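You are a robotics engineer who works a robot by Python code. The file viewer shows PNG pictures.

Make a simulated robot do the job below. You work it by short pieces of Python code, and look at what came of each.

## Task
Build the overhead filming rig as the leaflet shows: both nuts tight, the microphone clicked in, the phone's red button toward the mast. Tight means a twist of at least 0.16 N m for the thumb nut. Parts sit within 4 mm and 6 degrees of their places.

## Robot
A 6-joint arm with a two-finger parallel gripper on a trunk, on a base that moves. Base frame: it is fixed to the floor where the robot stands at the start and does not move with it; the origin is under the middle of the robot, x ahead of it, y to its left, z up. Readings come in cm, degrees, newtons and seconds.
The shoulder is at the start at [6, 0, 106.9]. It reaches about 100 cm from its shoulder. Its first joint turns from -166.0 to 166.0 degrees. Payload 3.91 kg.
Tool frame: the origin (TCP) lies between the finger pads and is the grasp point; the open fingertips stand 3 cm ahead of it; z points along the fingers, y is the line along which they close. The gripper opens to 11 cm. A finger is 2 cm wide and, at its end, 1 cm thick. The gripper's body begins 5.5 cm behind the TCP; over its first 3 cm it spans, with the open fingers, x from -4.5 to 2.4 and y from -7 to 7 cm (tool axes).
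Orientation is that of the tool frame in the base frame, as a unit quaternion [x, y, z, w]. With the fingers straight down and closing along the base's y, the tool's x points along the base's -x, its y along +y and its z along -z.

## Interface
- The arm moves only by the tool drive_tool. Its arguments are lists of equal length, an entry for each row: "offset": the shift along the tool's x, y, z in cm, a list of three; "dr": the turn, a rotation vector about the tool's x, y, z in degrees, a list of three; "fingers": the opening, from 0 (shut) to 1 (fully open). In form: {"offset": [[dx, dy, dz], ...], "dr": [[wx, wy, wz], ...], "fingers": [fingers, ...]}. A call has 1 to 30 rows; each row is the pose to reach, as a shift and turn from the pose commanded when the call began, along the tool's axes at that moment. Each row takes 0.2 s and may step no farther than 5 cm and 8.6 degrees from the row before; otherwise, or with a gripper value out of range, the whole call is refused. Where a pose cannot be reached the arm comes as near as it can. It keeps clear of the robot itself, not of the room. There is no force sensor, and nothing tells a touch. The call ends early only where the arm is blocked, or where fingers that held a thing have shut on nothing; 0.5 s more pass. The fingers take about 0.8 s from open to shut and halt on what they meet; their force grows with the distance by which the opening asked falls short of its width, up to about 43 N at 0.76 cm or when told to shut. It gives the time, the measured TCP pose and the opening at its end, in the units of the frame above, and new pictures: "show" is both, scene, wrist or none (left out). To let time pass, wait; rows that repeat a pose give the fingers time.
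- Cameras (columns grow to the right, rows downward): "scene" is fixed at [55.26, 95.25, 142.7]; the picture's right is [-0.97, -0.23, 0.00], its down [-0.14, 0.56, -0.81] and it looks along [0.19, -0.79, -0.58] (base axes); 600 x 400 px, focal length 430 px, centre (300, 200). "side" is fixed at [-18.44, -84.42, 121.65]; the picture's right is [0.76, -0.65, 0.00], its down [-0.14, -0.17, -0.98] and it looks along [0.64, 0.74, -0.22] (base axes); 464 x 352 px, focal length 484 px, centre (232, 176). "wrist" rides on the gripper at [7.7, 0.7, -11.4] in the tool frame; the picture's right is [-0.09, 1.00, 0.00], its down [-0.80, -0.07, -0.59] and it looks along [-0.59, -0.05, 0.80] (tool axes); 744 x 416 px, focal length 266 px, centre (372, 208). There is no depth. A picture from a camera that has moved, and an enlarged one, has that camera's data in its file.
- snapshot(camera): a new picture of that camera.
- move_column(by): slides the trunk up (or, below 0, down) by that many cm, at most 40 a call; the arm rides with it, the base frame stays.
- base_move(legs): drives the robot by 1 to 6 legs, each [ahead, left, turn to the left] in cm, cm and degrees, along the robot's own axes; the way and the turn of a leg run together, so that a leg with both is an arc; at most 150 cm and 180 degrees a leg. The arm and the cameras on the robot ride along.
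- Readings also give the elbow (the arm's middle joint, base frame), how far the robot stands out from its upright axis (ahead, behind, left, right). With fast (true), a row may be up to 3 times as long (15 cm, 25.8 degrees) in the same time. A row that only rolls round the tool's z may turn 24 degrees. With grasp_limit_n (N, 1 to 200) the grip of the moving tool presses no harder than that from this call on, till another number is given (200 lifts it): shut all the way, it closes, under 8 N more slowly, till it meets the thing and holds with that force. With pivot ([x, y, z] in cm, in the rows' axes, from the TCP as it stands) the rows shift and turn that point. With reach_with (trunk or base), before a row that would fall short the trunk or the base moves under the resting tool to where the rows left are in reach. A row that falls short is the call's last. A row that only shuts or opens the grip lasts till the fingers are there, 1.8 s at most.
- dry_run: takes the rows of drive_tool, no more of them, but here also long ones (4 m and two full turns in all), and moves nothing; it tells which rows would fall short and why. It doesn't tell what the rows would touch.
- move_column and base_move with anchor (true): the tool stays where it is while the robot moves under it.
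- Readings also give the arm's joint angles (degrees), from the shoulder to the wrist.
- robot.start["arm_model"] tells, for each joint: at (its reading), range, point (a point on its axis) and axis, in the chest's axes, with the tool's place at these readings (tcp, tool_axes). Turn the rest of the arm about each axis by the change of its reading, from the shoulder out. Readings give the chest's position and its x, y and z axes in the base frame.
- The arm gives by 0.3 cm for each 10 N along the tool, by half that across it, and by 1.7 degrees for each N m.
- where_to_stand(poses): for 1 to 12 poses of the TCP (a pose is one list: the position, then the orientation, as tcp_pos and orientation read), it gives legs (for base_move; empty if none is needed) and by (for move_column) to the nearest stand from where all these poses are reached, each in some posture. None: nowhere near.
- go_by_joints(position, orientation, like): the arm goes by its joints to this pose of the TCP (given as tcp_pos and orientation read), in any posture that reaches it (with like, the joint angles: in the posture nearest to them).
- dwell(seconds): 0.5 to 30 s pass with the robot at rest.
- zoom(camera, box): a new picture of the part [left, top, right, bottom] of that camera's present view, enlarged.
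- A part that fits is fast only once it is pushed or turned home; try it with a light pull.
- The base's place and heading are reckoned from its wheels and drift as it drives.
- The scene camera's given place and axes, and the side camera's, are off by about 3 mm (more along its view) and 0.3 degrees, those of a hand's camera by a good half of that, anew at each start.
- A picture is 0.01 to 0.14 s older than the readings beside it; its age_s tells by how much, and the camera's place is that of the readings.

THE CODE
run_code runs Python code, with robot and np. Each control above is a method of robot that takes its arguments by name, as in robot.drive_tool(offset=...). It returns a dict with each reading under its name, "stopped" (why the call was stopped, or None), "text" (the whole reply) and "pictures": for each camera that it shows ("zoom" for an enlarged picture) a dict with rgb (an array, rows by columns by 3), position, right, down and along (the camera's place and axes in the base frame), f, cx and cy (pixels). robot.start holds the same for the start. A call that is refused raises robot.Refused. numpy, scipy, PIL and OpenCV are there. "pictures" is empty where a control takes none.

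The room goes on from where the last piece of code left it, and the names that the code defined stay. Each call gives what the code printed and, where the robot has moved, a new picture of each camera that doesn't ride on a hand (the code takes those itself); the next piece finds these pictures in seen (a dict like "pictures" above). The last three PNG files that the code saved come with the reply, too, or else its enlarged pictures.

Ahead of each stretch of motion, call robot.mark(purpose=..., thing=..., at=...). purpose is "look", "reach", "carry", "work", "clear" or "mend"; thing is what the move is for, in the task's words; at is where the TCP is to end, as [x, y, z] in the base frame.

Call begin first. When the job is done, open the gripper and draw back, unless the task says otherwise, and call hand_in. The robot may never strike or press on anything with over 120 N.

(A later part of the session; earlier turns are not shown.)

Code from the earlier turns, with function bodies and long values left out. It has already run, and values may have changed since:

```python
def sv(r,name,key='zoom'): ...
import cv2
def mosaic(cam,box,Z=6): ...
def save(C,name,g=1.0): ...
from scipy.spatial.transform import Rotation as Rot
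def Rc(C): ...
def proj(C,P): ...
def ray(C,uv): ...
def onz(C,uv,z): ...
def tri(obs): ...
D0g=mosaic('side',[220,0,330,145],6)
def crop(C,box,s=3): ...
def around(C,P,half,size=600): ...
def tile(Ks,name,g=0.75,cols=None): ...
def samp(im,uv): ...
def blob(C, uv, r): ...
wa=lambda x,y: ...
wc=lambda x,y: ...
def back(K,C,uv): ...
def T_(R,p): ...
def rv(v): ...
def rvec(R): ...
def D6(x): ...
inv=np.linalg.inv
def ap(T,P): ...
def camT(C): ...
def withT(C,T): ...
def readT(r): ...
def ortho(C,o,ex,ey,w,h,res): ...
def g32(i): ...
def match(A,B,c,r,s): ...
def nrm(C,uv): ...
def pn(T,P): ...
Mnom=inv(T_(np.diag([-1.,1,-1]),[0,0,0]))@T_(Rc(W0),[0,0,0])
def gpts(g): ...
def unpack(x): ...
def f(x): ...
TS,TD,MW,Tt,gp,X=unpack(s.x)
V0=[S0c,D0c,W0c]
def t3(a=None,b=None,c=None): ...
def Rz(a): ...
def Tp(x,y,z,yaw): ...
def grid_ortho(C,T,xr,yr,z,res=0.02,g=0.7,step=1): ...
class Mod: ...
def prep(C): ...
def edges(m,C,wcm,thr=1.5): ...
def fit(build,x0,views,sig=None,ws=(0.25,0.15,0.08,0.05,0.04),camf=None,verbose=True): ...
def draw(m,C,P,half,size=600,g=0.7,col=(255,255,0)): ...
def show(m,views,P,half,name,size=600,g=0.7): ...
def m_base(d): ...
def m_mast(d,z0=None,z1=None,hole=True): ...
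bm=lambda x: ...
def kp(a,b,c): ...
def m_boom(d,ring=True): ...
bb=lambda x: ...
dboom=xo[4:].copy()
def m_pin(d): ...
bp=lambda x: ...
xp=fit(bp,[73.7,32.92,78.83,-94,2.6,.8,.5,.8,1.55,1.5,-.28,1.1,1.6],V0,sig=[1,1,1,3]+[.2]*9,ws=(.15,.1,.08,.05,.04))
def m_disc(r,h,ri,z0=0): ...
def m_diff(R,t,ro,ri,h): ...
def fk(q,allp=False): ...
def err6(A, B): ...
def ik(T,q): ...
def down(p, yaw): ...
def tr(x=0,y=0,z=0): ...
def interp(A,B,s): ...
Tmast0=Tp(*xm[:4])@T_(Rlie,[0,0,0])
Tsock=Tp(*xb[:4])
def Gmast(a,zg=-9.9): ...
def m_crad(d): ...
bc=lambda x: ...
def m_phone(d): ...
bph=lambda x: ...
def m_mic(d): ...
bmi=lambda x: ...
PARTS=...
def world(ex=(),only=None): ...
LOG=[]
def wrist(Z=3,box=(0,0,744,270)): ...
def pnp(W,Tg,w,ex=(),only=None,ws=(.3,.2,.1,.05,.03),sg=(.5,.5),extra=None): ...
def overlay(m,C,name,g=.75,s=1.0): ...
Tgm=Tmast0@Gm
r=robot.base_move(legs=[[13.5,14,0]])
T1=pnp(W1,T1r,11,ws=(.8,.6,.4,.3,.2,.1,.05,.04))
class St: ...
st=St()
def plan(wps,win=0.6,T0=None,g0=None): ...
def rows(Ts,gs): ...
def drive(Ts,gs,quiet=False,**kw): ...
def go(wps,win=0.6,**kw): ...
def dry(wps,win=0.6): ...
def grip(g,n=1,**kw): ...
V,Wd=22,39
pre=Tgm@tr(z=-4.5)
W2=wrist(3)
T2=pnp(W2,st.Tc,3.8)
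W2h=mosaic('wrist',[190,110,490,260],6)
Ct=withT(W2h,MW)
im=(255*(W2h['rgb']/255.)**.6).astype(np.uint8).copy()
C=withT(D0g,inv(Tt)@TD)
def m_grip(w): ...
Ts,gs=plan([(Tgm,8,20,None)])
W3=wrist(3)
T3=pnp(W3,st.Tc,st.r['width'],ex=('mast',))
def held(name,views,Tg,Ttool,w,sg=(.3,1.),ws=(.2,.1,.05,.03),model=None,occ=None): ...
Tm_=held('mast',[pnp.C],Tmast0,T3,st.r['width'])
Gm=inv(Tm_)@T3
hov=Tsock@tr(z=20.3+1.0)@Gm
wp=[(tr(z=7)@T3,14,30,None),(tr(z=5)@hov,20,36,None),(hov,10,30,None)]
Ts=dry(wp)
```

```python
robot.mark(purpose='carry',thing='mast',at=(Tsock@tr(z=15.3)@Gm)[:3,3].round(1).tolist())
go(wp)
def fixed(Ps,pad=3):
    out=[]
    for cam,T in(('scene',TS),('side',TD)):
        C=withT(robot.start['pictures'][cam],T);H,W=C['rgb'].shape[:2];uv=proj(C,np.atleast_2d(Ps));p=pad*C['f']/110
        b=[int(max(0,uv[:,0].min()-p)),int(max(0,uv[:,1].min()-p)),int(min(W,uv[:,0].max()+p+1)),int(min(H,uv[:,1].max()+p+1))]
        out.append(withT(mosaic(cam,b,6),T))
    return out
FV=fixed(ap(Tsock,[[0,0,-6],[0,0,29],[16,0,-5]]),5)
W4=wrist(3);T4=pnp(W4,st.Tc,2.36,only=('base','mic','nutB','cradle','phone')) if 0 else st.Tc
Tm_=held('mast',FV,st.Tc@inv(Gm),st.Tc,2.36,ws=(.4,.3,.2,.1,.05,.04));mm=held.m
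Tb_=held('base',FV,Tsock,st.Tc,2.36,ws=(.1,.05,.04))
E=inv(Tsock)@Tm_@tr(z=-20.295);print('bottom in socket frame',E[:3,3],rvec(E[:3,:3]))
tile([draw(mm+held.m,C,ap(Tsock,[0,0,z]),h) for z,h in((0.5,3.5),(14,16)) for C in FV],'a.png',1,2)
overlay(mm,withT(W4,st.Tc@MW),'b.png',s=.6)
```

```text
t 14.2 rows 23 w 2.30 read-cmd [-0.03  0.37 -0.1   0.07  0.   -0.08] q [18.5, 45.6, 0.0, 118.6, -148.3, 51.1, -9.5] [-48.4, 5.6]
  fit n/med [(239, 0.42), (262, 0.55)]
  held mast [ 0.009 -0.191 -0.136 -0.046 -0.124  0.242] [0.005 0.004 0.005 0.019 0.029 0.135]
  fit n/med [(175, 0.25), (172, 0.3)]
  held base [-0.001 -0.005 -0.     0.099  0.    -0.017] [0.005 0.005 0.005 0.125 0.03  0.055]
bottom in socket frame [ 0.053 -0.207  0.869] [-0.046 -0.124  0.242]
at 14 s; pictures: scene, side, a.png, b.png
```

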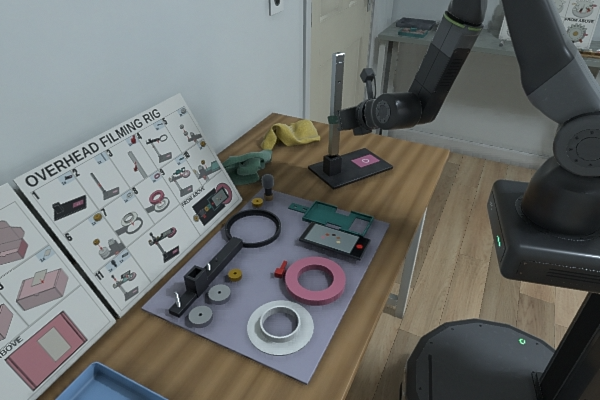

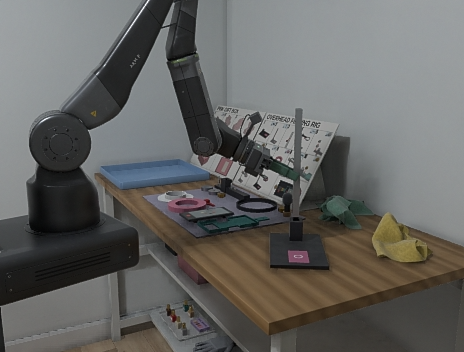

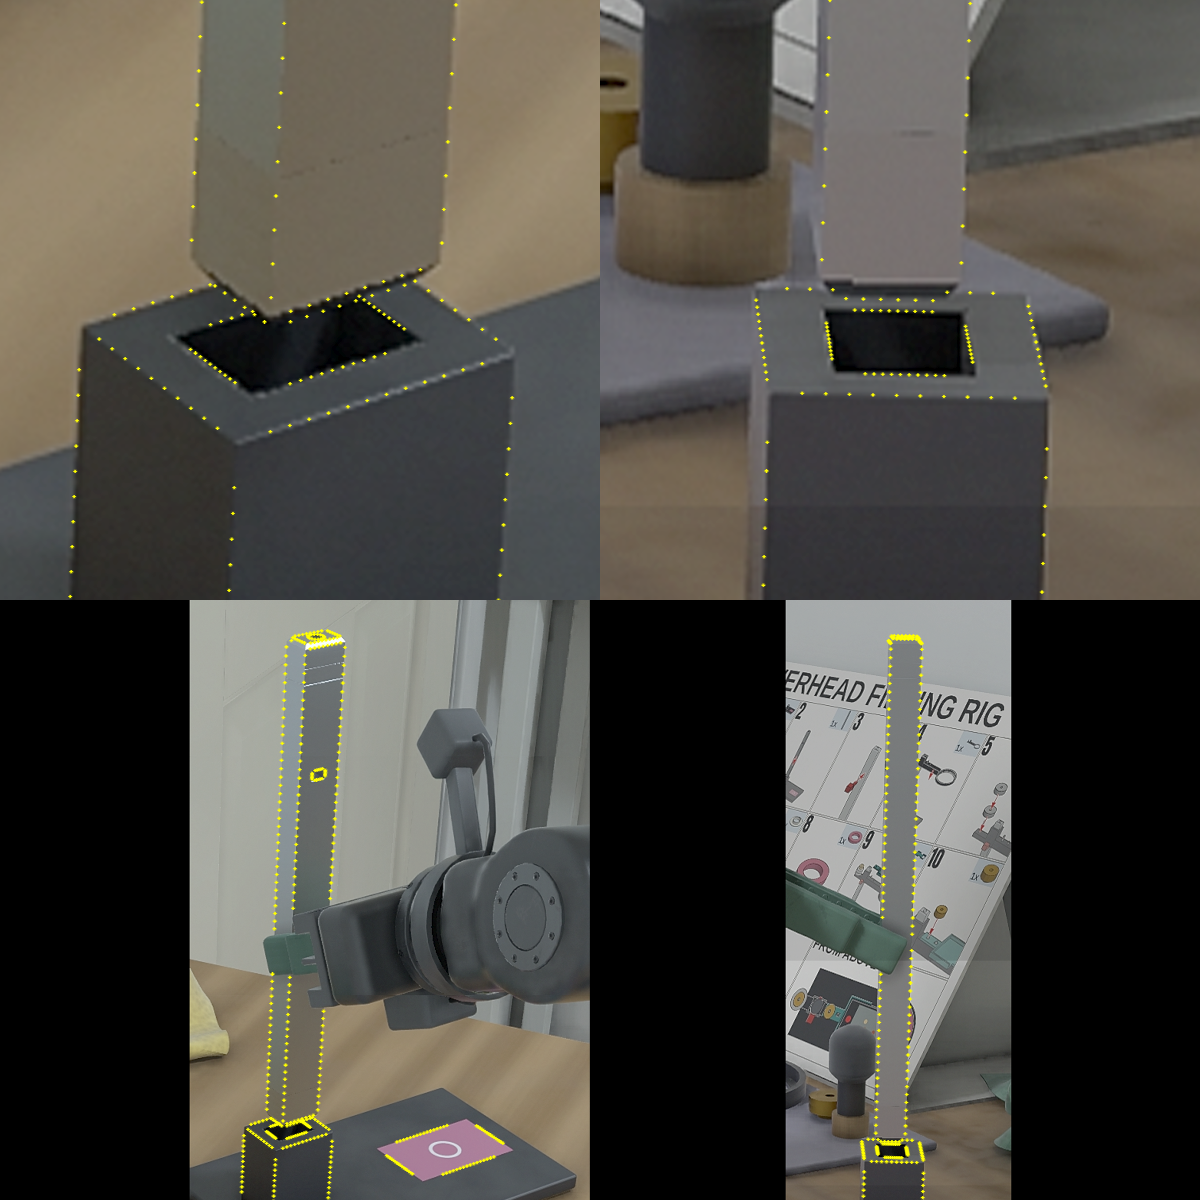

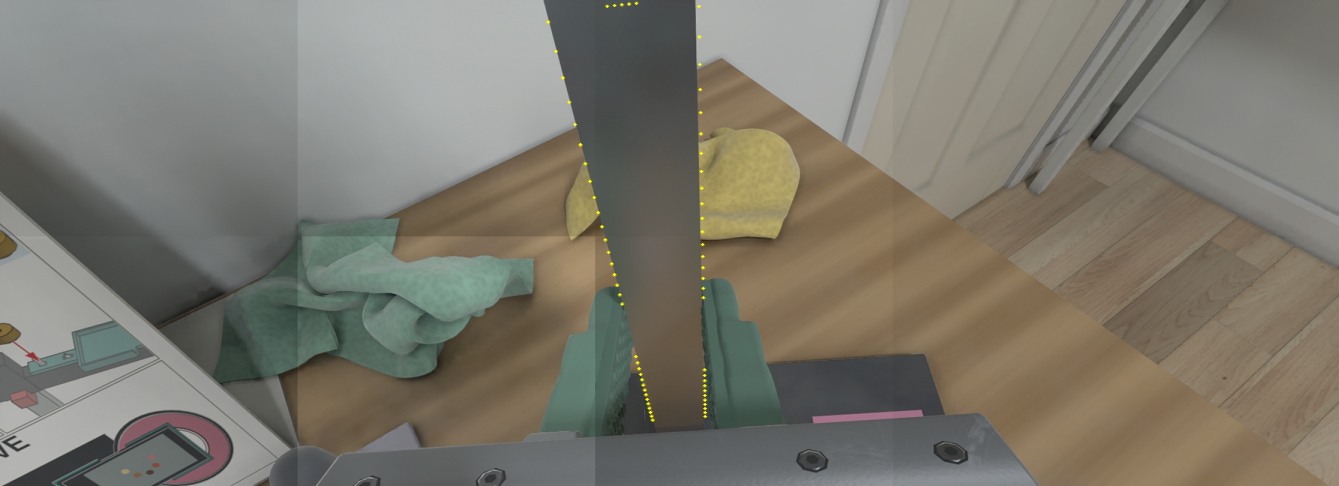

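```python
Gm=inv(Tm_)@st.Tc
go([(Tsock@tr(z=20.295+0.12)@Gm,3,5,None)],win=0.4)
def mastchk():
    global FV,Tm_,Tb_
    FV=fixed(ap(Tsock,[[0,0,-6],[0,0,29],[16,0,-5]]),5)
    Tb_=held('base',FV,Tsock,st.Tc,2.36,ws=(.1,.05,.04),sg=(.3,.3,.01,.01,.01,1),occ=PARTS['mast'][0].at(st.Tc@inv(Gm)));mb=held.m
    Tm_=held('mast',FV,st.Tc@inv(Gm),st.Tc,2.36,ws=(.3,.2,.1,.05,.04),occ=world(only=('base',)))
    E=inv(Tb_)@Tm_@tr(z=-20.295);print('bottom in socket frame',E[:3,3],rvec(E[:3,:3]))
    tile([draw(mb+held.m,C,P,3.5,500) for P in(ap(Tsock,[0,0,.5]),ap(Tm_,[0,0,3.5])) for C in FV],'a.png',1,4)
mastchk()
```

```text
t 15.1 rows 4 w 2.30 read-cmd [0.05 0.37 0.   0.05 0.21 0.14] q [18.7, 46.8, 0.0, 118.1, -148.7, 51.5, -9.0] [-48.4, 5.6]
  fit n/med [(153, 0.25), (150, 0.32)]
  held base [-0.003 -0.004 -0.002  0.001 -0.001  0.019] [0.006 0.005 0.004 0.01  0.01  0.036]
  fit n/med [(239, 0.47), (234, 0.6)]
  held mast [-0.062  0.037  0.064 -0.117 -0.132  0.269] [0.005 0.004 0.005 0.023 0.031 0.154]
bottom in socket frame [-0.013 -0.001  0.185] [-0.118 -0.131  0.25 ]
at 15 s; pictures: scene, side, a.png
```

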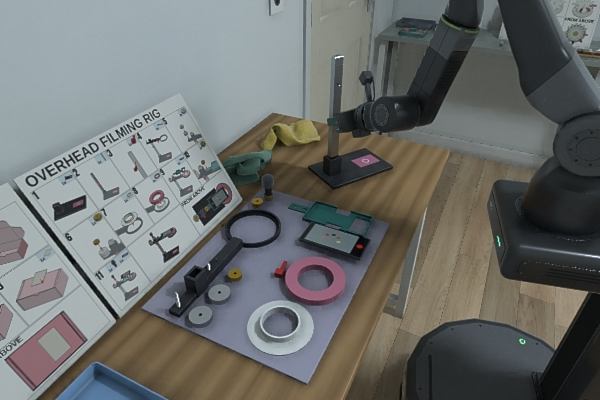

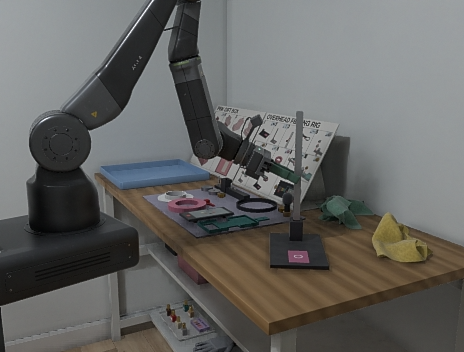

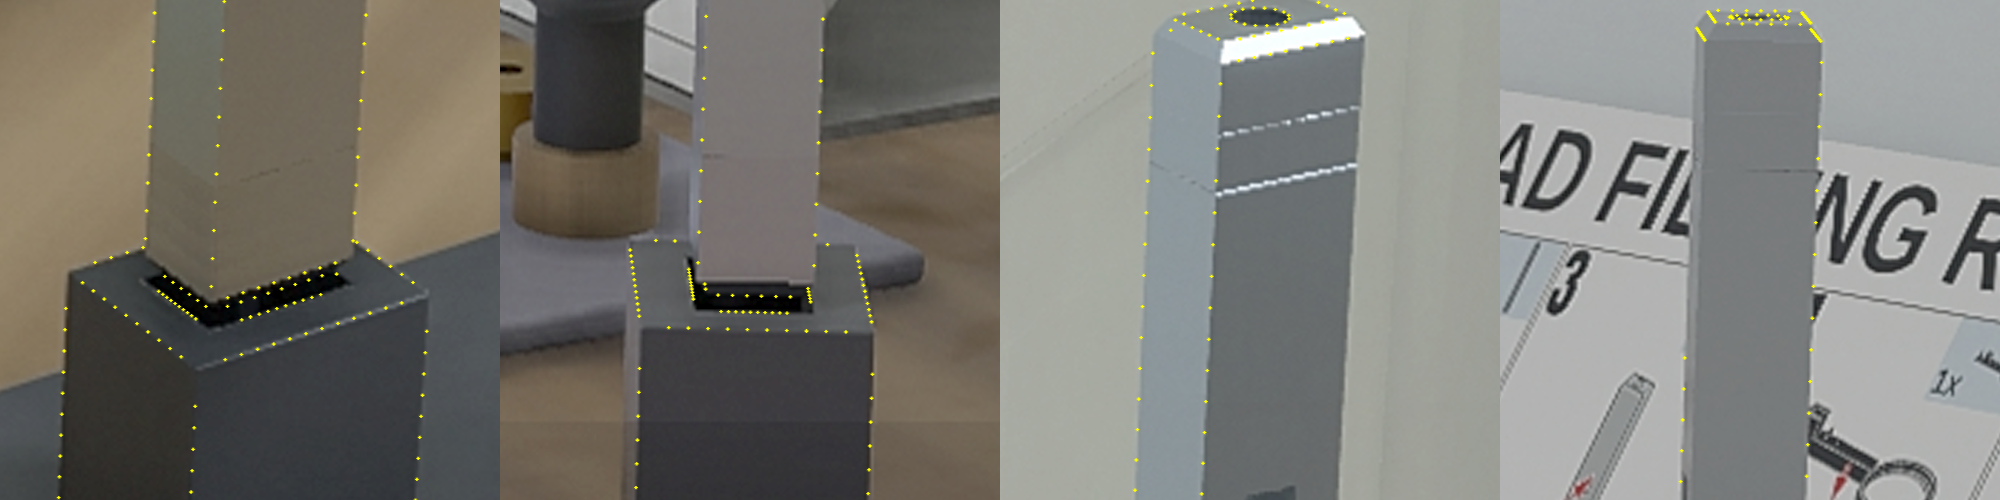

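```python
Gm=interp(Gm,inv(Tm_)@st.Tc,0.5)
go([(Tsock@tr(z=20.295-0.6)@Gm,1.5,5,None),(Tsock@tr(z=20.295-4.2)@Gm,3,5,None)],win=0.4)
mastchk()
```

```text
t 17.6 rows 11 w 2.30 read-cmd [ 0.07  0.45  0.22 -0.19 -0.15  0.15] q [18.7, 54.0, 0.0, 116.9, -150.6, 57.2, -5.2] [-48.4, 5.6]
  fit n/med [(152, 0.36), (145, 0.31)]
  held base [-0.006 -0.008 -0.005  0.001 -0.003  0.044] [0.006 0.006 0.004 0.01  0.01  0.037]
  fit n/med [(130, 0.4), (144, 0.53)]
  held mast [-0.072 -0.024 -0.002  0.047 -0.226  0.242] [0.009 0.006 0.012 0.032 0.047 0.274]
bottom in socket frame [ 0.014  0.001 -4.197] [ 0.046 -0.223  0.197]
at 18 s; pictures: scene, side, a.png
```

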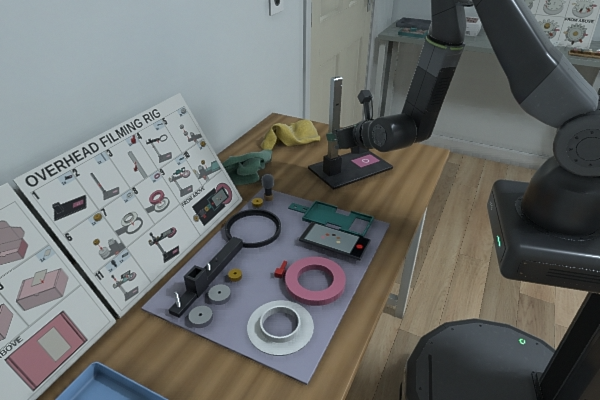

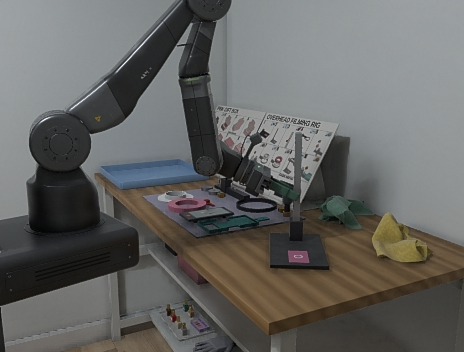

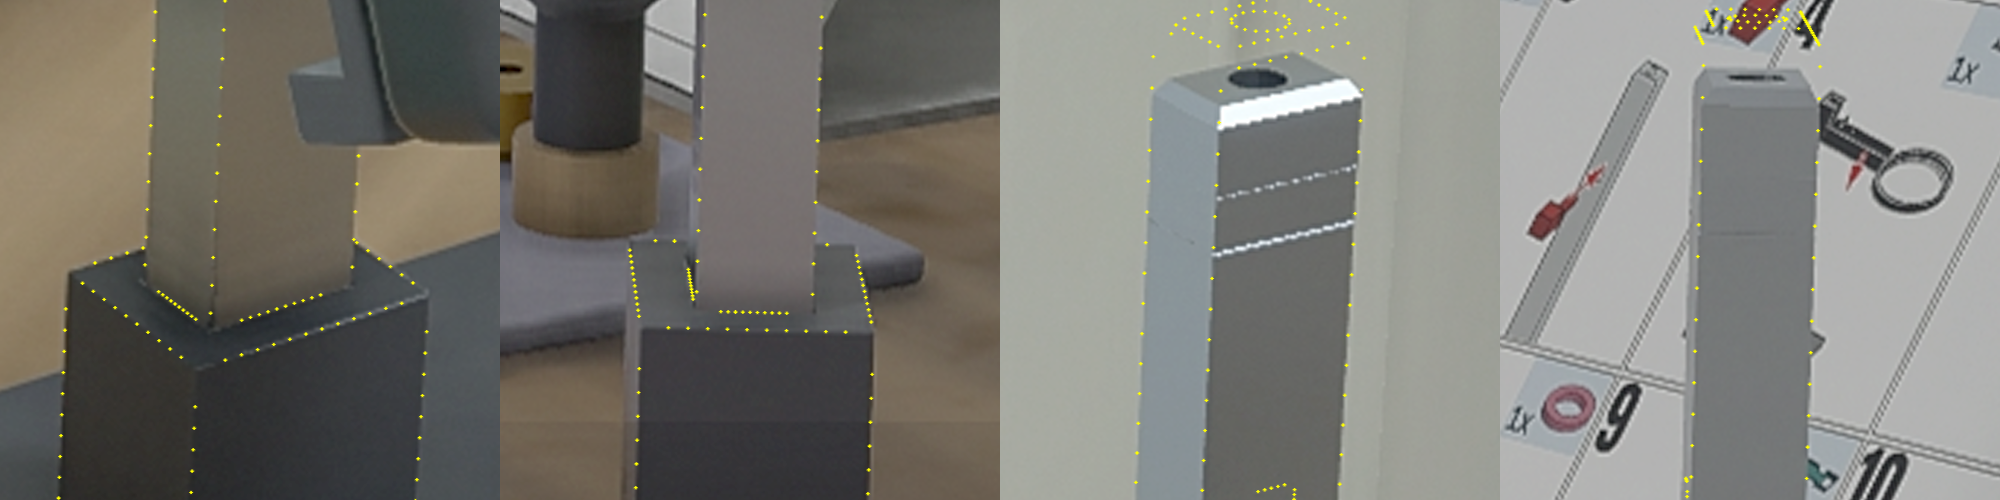

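```python
Tm_=held('mast',FV,Tsock@tr(z=15.3),st.Tc,2.36,ws=(.3,.2,.1,.05,.04),occ=world(only=('base',)))
E=inv(Tb_)@Tm_@tr(z=-20.295);print('bottom in socket frame',E[:3,3],rvec(E[:3,:3]))
W5=wrist(3)
tile([W4['rgb'][:,700:1500],W5['rgb'][:,700:1500]],'b.png')
FV=fixed(ap(Tsock,[[0,0,-6],[0,0,29],[16,0,-5],[0,-16,10]]),5)
gm=Mod()
for p in gpts(gp)[:5]: gm.add(p,[0,1,0],[1,0,0],[1,0,0])
for sy in(1,-1): gm.box([-1,sy*1.65-.5,-4.4],[1,sy*1.65+.5,3],occ=False)
tile([draw(held.m+gm.at(st.Tc),C,ap(Tsock,[0,-4,10]),13,900) for C in FV],'a.png',1)
print(st.r['text'])
```

```text
fit n/med [(190, 0.44), (141, 0.45)]
  held mast [-0.059 -0.014 -0.021  0.012 -0.195 -0.027] [0.007 0.005 0.005 0.031 0.044 0.257]
bottom in socket frame [ 0.016 -0.001 -5.011] [ 0.011 -0.192 -0.072]
time_s: 17.6
tcp_pos: [68.38, -4.77, 91.86]
orientation: [0.778, -0.324, 0.497, 0.21]
width: 2.3
joint angles: [18.7, 54.0, 0.0, 116.9, -150.6, 57.2, -5.2]
elbow: [49.8, 4.04, 136.36]
joints allow a turn about the tool's z of: [170.0, -160.0]
trunk travel left (down, up): [-48.4, 5.6]
robot x, y, heading: [13.43, 14.63, 0.1]
stands out: [58.5, 28.0, 28.0, 28.0]
chest position: [13.72, 14.41, 106.92]
chest axes: [[1.0, 0.0007, -0.0009], [-0.0007, 1.0, 0.0005], [0.0009, -0.0005, 1.0]]
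at 18 s; pictures: b.png, a.png
```

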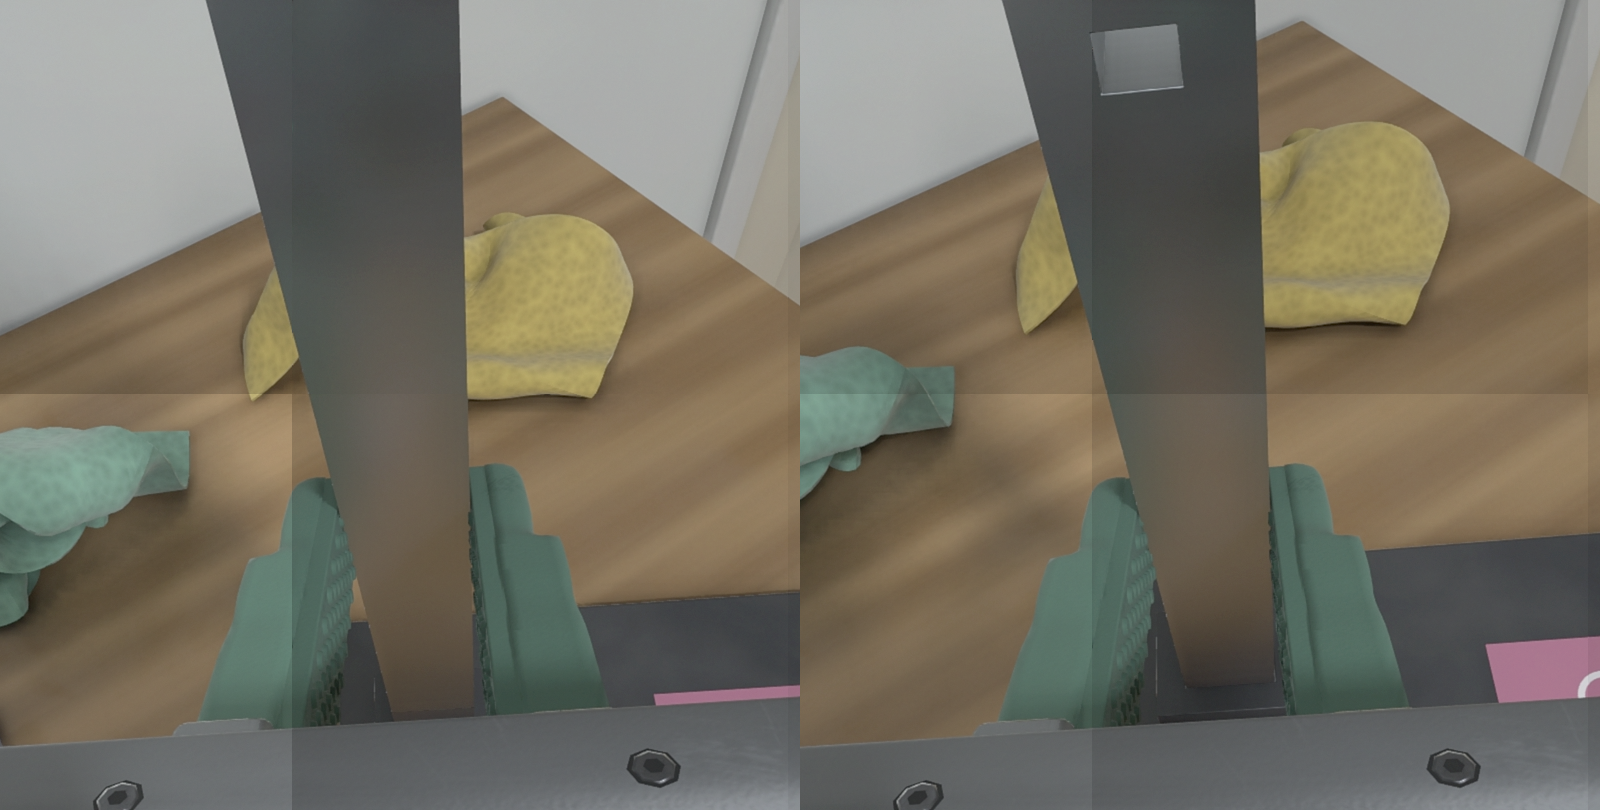

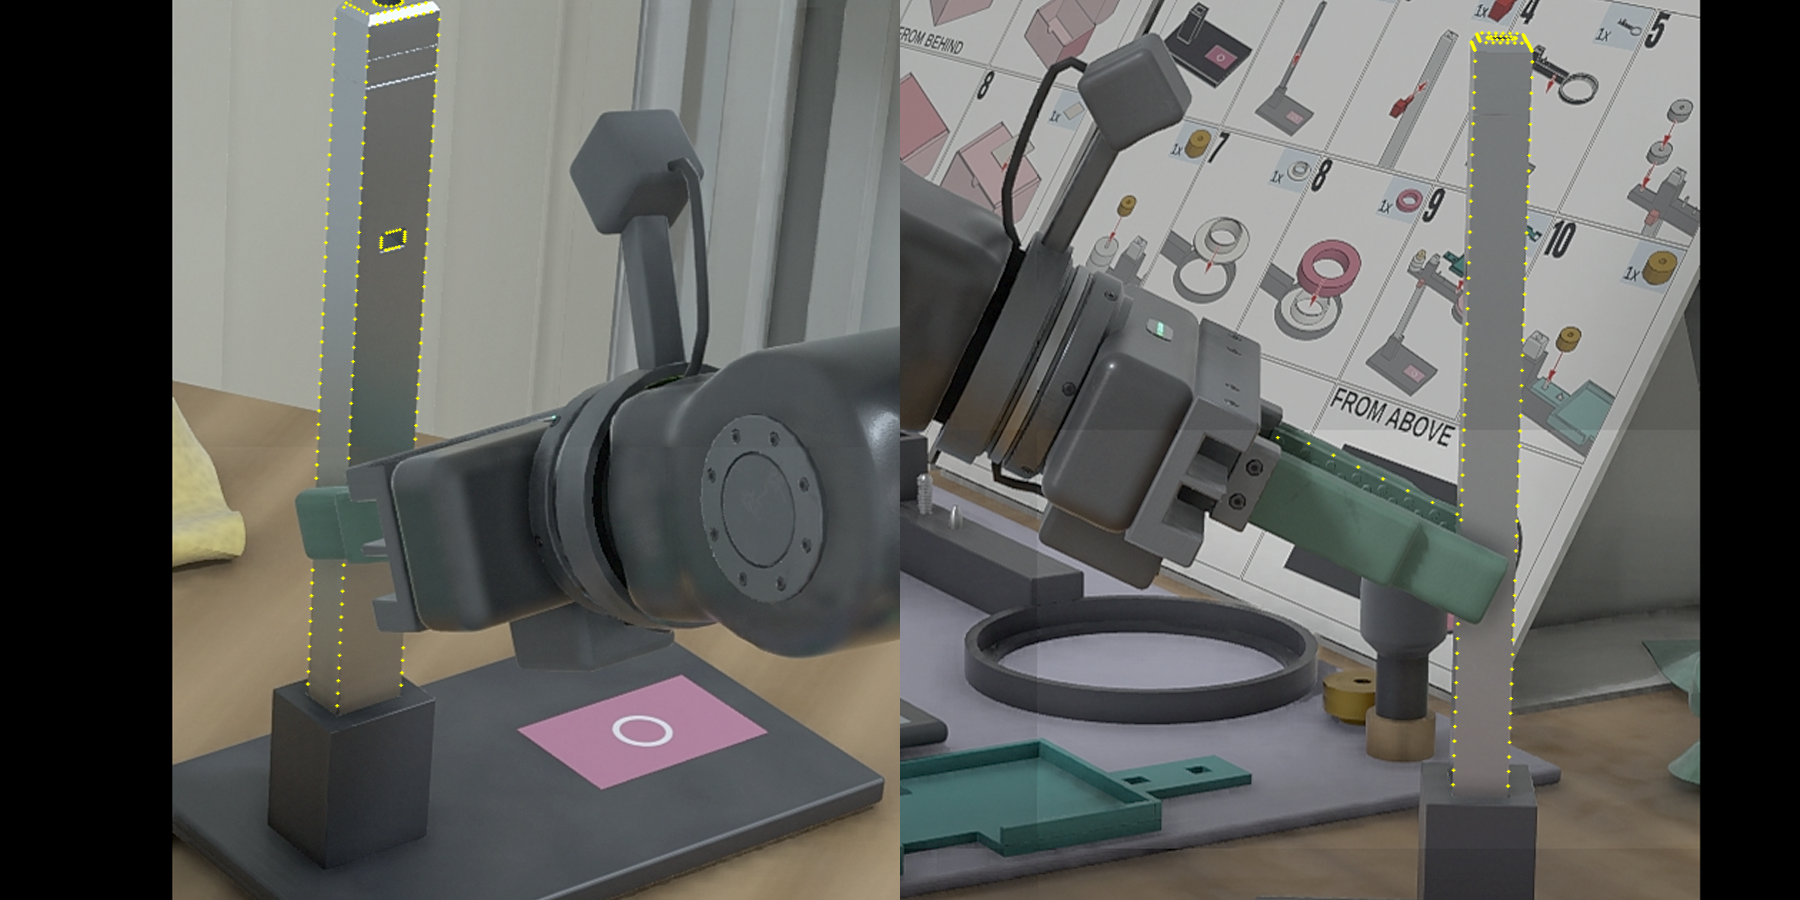

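```python
Gm=inv(Tm_)@st.Tc
robot.mark(purpose='work',thing='mast',at=(tr(z=-.25)@st.Tc)[:3,3].round(1).tolist())
go([(tr(z=-.25)@st.Tc,1.5,5,None)],win=0.3)
mastchk()
```

```text
t 18.2 rows 3 w 2.30 read-cmd [ 0.03  0.45  0.46 -0.16 -0.34  0.19] q [18.8, 54.2, 0.0, 116.9, -151.0, 57.5, -4.9] [-48.4, 5.6]
  fit n/med [(152, 0.37), (147, 0.31)]
  held base [-0.007 -0.008 -0.004  0.001 -0.003  0.04 ] [0.006 0.006 0.004 0.01  0.01  0.037]
  fit n/med [(163, 0.46), (131, 0.48)]
  held mast [ 0.037 -0.066  0.058  0.202  0.131  0.326] [0.009 0.007 0.009 0.034 0.048 0.281]
bottom in socket frame [ 0.006  0.003 -5.203] [ 0.212 -0.061  0.259]
at 18 s; pictures: scene, side, a.png
```

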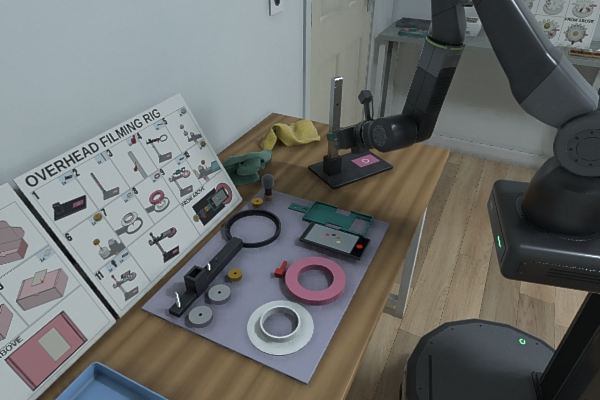

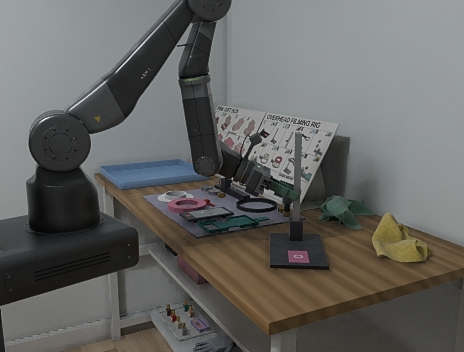

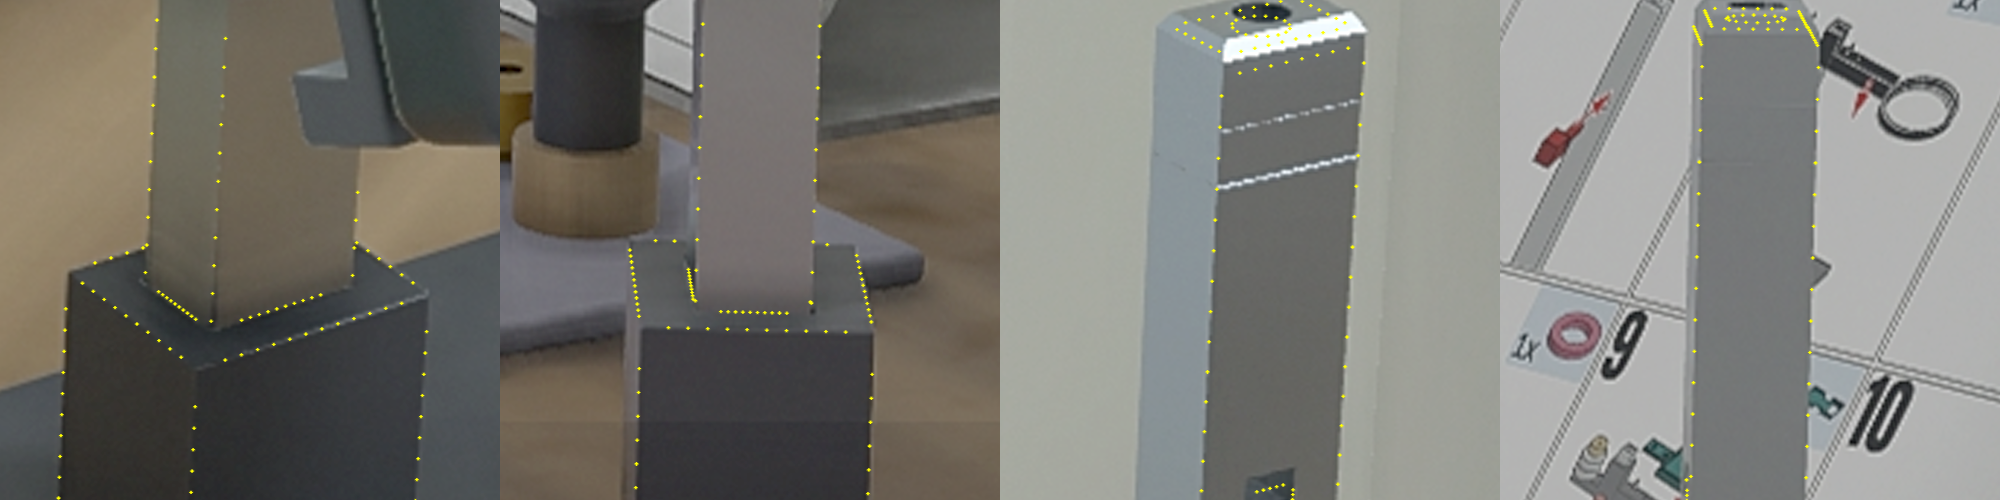

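```python
def Gtilt(a,tip):
    c,s=np.cos(np.radians(a)),np.sin(np.radians(a));z=np.array([s,0,-c]);x=np.array([c,0,s])
    return T_(np.stack([x,np.cross(z,x),z],1),np.array(tip)-3*z)
Tpin0=PARTS['pin'][1];Gp=Gtilt(25,[-1.35,0,0.31])
PARTS['mast']=(PARTS['mast'][0],Tsock@tr(z=15.285))
robot.mark(purpose='clear',thing='mast',at=(st.Tc@tr(z=-5))[:3,3].round(1).tolist())
grip(3.8)
prep_=Tpin0@tr(-4.7,.13,2.5)@Gp
A=st.Tc@tr(z=-5.5)
B=Tpin0@tr(-4.5,0,8)@Gp
wp=[(A,12,30,None),(interp(A,B,.3),V,Wd,None),(B,V,Wd,2.2),(prep_,12,30,None)]
robot.mark(purpose='reach',thing='red pin',at=(Tpin0@Gp)[:3,3].round(1).tolist())
dry(wp);go(wp)
W2=wrist(3);T2=pnp(W2,st.Tc,2.2,ex=('mast','pin'));print(err6(st.Tc,T2))
Wp=withT(wrist(6,(250,30,490,250)),T2@MW)
xp2=fit(lambda x:bp(x)+m_grip(2.2).at(T2)+world(only=('pink',)).solids(),xp,[Wp]+V0,sig=[1,1,1,3]+[.2]*9,ws=(.1,.05,.03));print(xp2,xp)
overlay(bp(xp2),Wp,'a.png')
```

```text
t 19.4 rows 1 w 3.80 read-cmd [ 0.12  0.28  0.1  -0.24 -0.2  -0.04] q [18.7, 54.5, 0.0, 116.7, -150.9, 57.6, -4.9] [-48.4, 5.6]
18 rows; max step 4.21 6.06 every row is in reach
t 24.0 rows 18 w 2.23 read-cmd [ 0.1   0.29  0.17 -0.1   0.12 -0.17] q [-37.4, 68.3, 0.0, 59.6, -19.9, 70.3, -39.2] [-48.4, 5.6]
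  fit n/med [(475, 0.47)]
[ 0.008  0.024 -0.007 -0.158  0.078 -0.173]
  fit n/med [(96, 0.42), (0, 0), (131, 0.32), (134, 0.47)]
[ 73.72   32.921  78.791 -93.666   2.641   0.81    0.472   0.815   1.579   1.494  -0.176   1.117   1.589] [ 73.72   32.923  78.787 -93.427   2.636   0.817   0.472   0.849   1.52    1.462  -0.225   1.118   1.578]
at 24 s; pictures: scene, side, a.png
```

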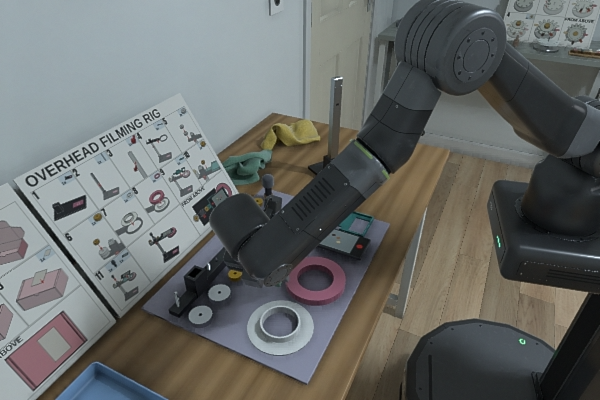

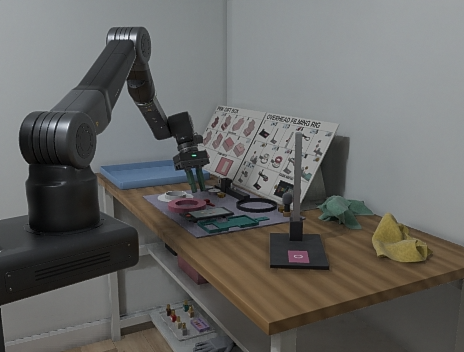

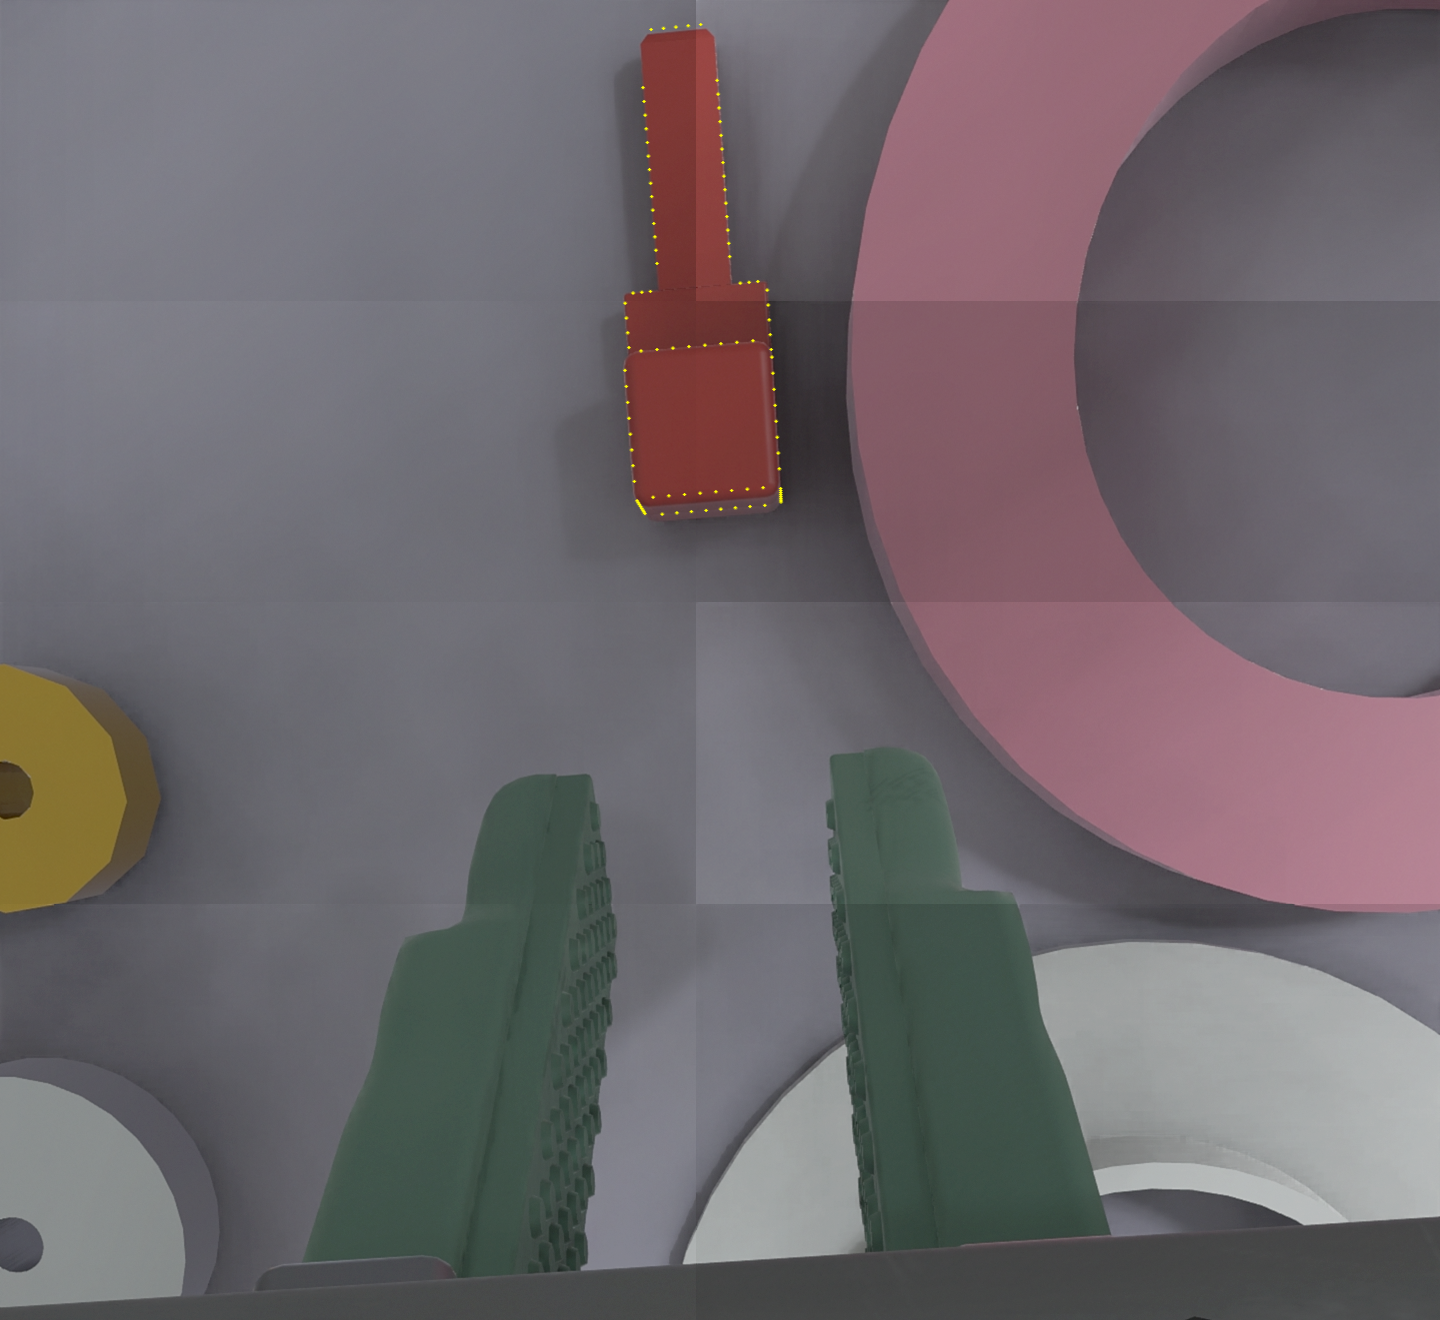

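```python
def m_pin2():
    L,sw,t,sl,hw,hl=2.6,.8,.49,.8,1.6,1.6
    m=Mod();m.box([0,-sw/2,-t/2],[L-.14,sw/2,t/2],(16,0,0));m.box([L-.3,-sw/2+.08,-t/2+.08],[L,sw/2-.08,t/2-.08],(0,6,3),only=('+x',))
    m.box([-sl,-hw/2,-t/2],[0,hw/2,t/2],(5,0,3),skip=('-x',))
    for sg in(1,-1): m.seg([0,sg*sw/2,t/2],[0,sg*hw/2,t/2],[1,0,0],[0,0,1],3,m=.25)
    m.box([-sl-hl,-hw/2,-t/2],[-sl,hw/2,1.15],(4,4,4));return m
Tpin0=Tp(*xp2[:4]);PARTS['pin']=(m_pin2(),Tpin0)
wp=[(Tpin0@tr(-3.6,.12,0.05)@Gp,6,20,None),(Tpin0@tr(-0.05,.12,0)@Gp,4,20,None)]
Ts,gs=plan(wp,.4);drive(Ts+[Ts[-1]]*2,gs+[2.2,0])
W3=wrist(3);T3=pnp(W3,st.Tc,st.r['width'],ex=('mast','pin','pink'));print(err6(st.Tc,T3));m1=pnp.m
Tp_=held('pin',[pnp.C],Tpin0@tr(0,.12,0),T3,st.r['width']);m2=held.m
Tk=held('pink',[pnp.C],PARTS['pink'][1],T3,st.r['width'],sg=(1,1,.01,.01,.01,.01),ws=(.8,.6,.4,.2,.1,.05))
overlay(m1+m2+held.m,pnp.C,'a.png',s=.8)
```

```text
t 26.8 rows 11 w 1.47 read-cmd [-0.12  0.34  0.   -0.33  0.21  0.05] q [-34.2, 68.3, 0.0, 65.8, -22.0, 63.7, -39.3] [-48.4, 5.6]
  fit n/med [(206, 0.55)]
[-0.151  0.1   -0.048 -0.19   0.204  0.08 ]
  fit n/med [(58, 0.37)]
  held pin [ 0.01  -0.159 -0.109  0.003  0.159  0.003] [0.009 0.008 0.062 0.989 0.661 0.255]
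  fit n/med [(88, 0.45)]
  held pink [-0.548 -0.426  0.007  0.     0.001  0.   ] [0.004 0.003 0.006 0.01  0.01  0.01 ]
at 27 s; pictures: scene, side, a.png
```

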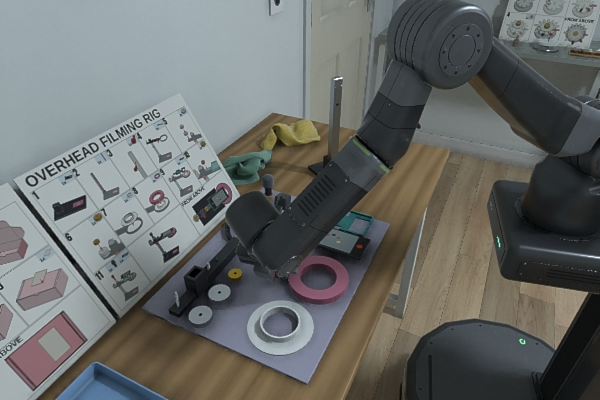

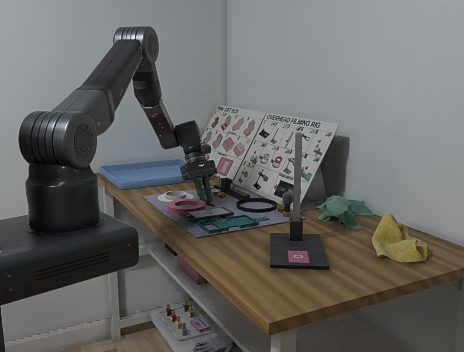

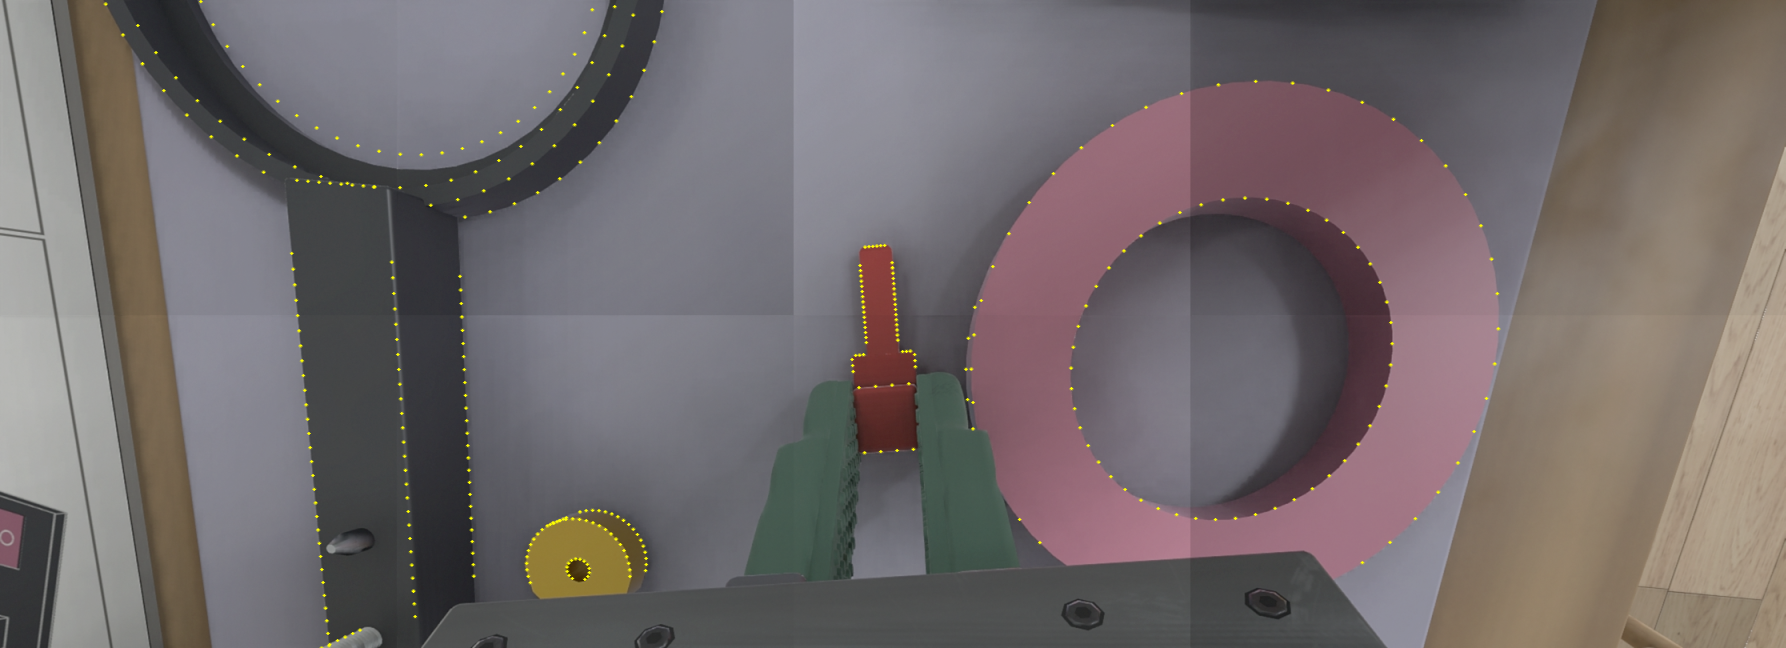

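```python
PARTS['pink']=(PARTS['pink'][0],Tk)
dboom[-1]=5.45;PARTS['boom']=(m_boom(dboom),PARTS['boom'][1])
Tp_=held('pin',[pnp.C],Tpin0,T3,st.r['width'],sg=(.3,.3,.005,.05,.05,1))
Gp=inv(Tp_)@T3
Thole=PARTS['mast'][1]@Tp(0,-.8,0,90)
robot.mark(purpose='carry',thing='red pin',at=(Thole@Gp)[:3,3].round(1).tolist())
wp=[(tr(z=5)@st.Tc,14,30,None),(Thole@tr(-8,0,0)@Gp,V,Wd,None),(Thole@tr(-3.5)@Gp,7,20,None)]
dry(wp);go(wp)
def pinchk(ws=(.3,.2,.1,.05,.03)):
    global FV,Tp_,Thole,Tm_,Tt_
    FV=fixed(ap(Tsock,[[0,0,-6],[0,0,24],[0,-8,16]]),4);W=wrist(6,(250,10,490,230));prep(W)
    Tm0=PARTS['mast'][1];Tp0=st.Tc@inv(Gp)
    def build(x):
        return PARTS['mast'][0].at(Tm0@D6(x[:6]))+PARTS['pin'][0].at(Tp0@D6(x[6:12]))+m_grip(1.47).at(Tp0@D6(x[6:12])@D6(x[12:18])@Gp0)+world(only=('base',))
    cf=lambda x:FV+[withT(W,Tp0@D6(x[6:12])@D6(x[12:18])@Gp0@MW)]
    x=fit(build,np.zeros(18),FV+[W],sig=[.2,.2,.03,.4,.4,.5]+[.3]*3+[.6]*3+[.06]*3+[.5]*3,camf=cf,ws=ws)
    print(x.reshape(3,6));Tm_=Tm0@D6(x[:6]);Tp_=Tp0@D6(x[6:12]);Thole=Tm_@Tp(0,-.8,0,90)
    E=inv(Thole)@Tp_@tr(2.6);print('tip in hole frame',E[:3,3],rvec(E[:3,:3]),fit.sd[6:12])
    tile([draw(build(x),C,ap(Thole,[-1.2,0,0]),3,640) for C in cf(x)],'a.png',1)
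Gp0=Gp.copy();pinchk()
```

```text
fit n/med [(58, 0.47)]
  held pin [-0.01  -0.046 -0.    -0.     0.     0.081] [0.006 0.006 0.005 0.05  0.05  0.267]
17 rows; max step 4.4 5.39 every row is in reach
t 31.0 rows 17 w 1.47 read-cmd [-0.07  0.39 -0.03 -0.43  0.   -0.18] q [6.3, 27.5, 0.0, 107.6, -34.2, 29.2, -113.3] [-48.4, 5.6]
  fit n/med [(341, 0.46), (416, 0.39), (211, 0.37)]
[[ 0.014 -0.017 -0.002 -0.023  0.068  0.293]
 [-0.123 -0.038 -0.064 -0.148  0.336 -0.257]
 [-0.015  0.014  0.038 -0.183  0.029  0.316]]
tip in hole frame [-1.005 -0.027 -0.078] [-0.215  0.313 -0.55 ] [0.008 0.009 0.006 0.337 0.221 0.199]
at 31 s; pictures: scene, side, a.png
```

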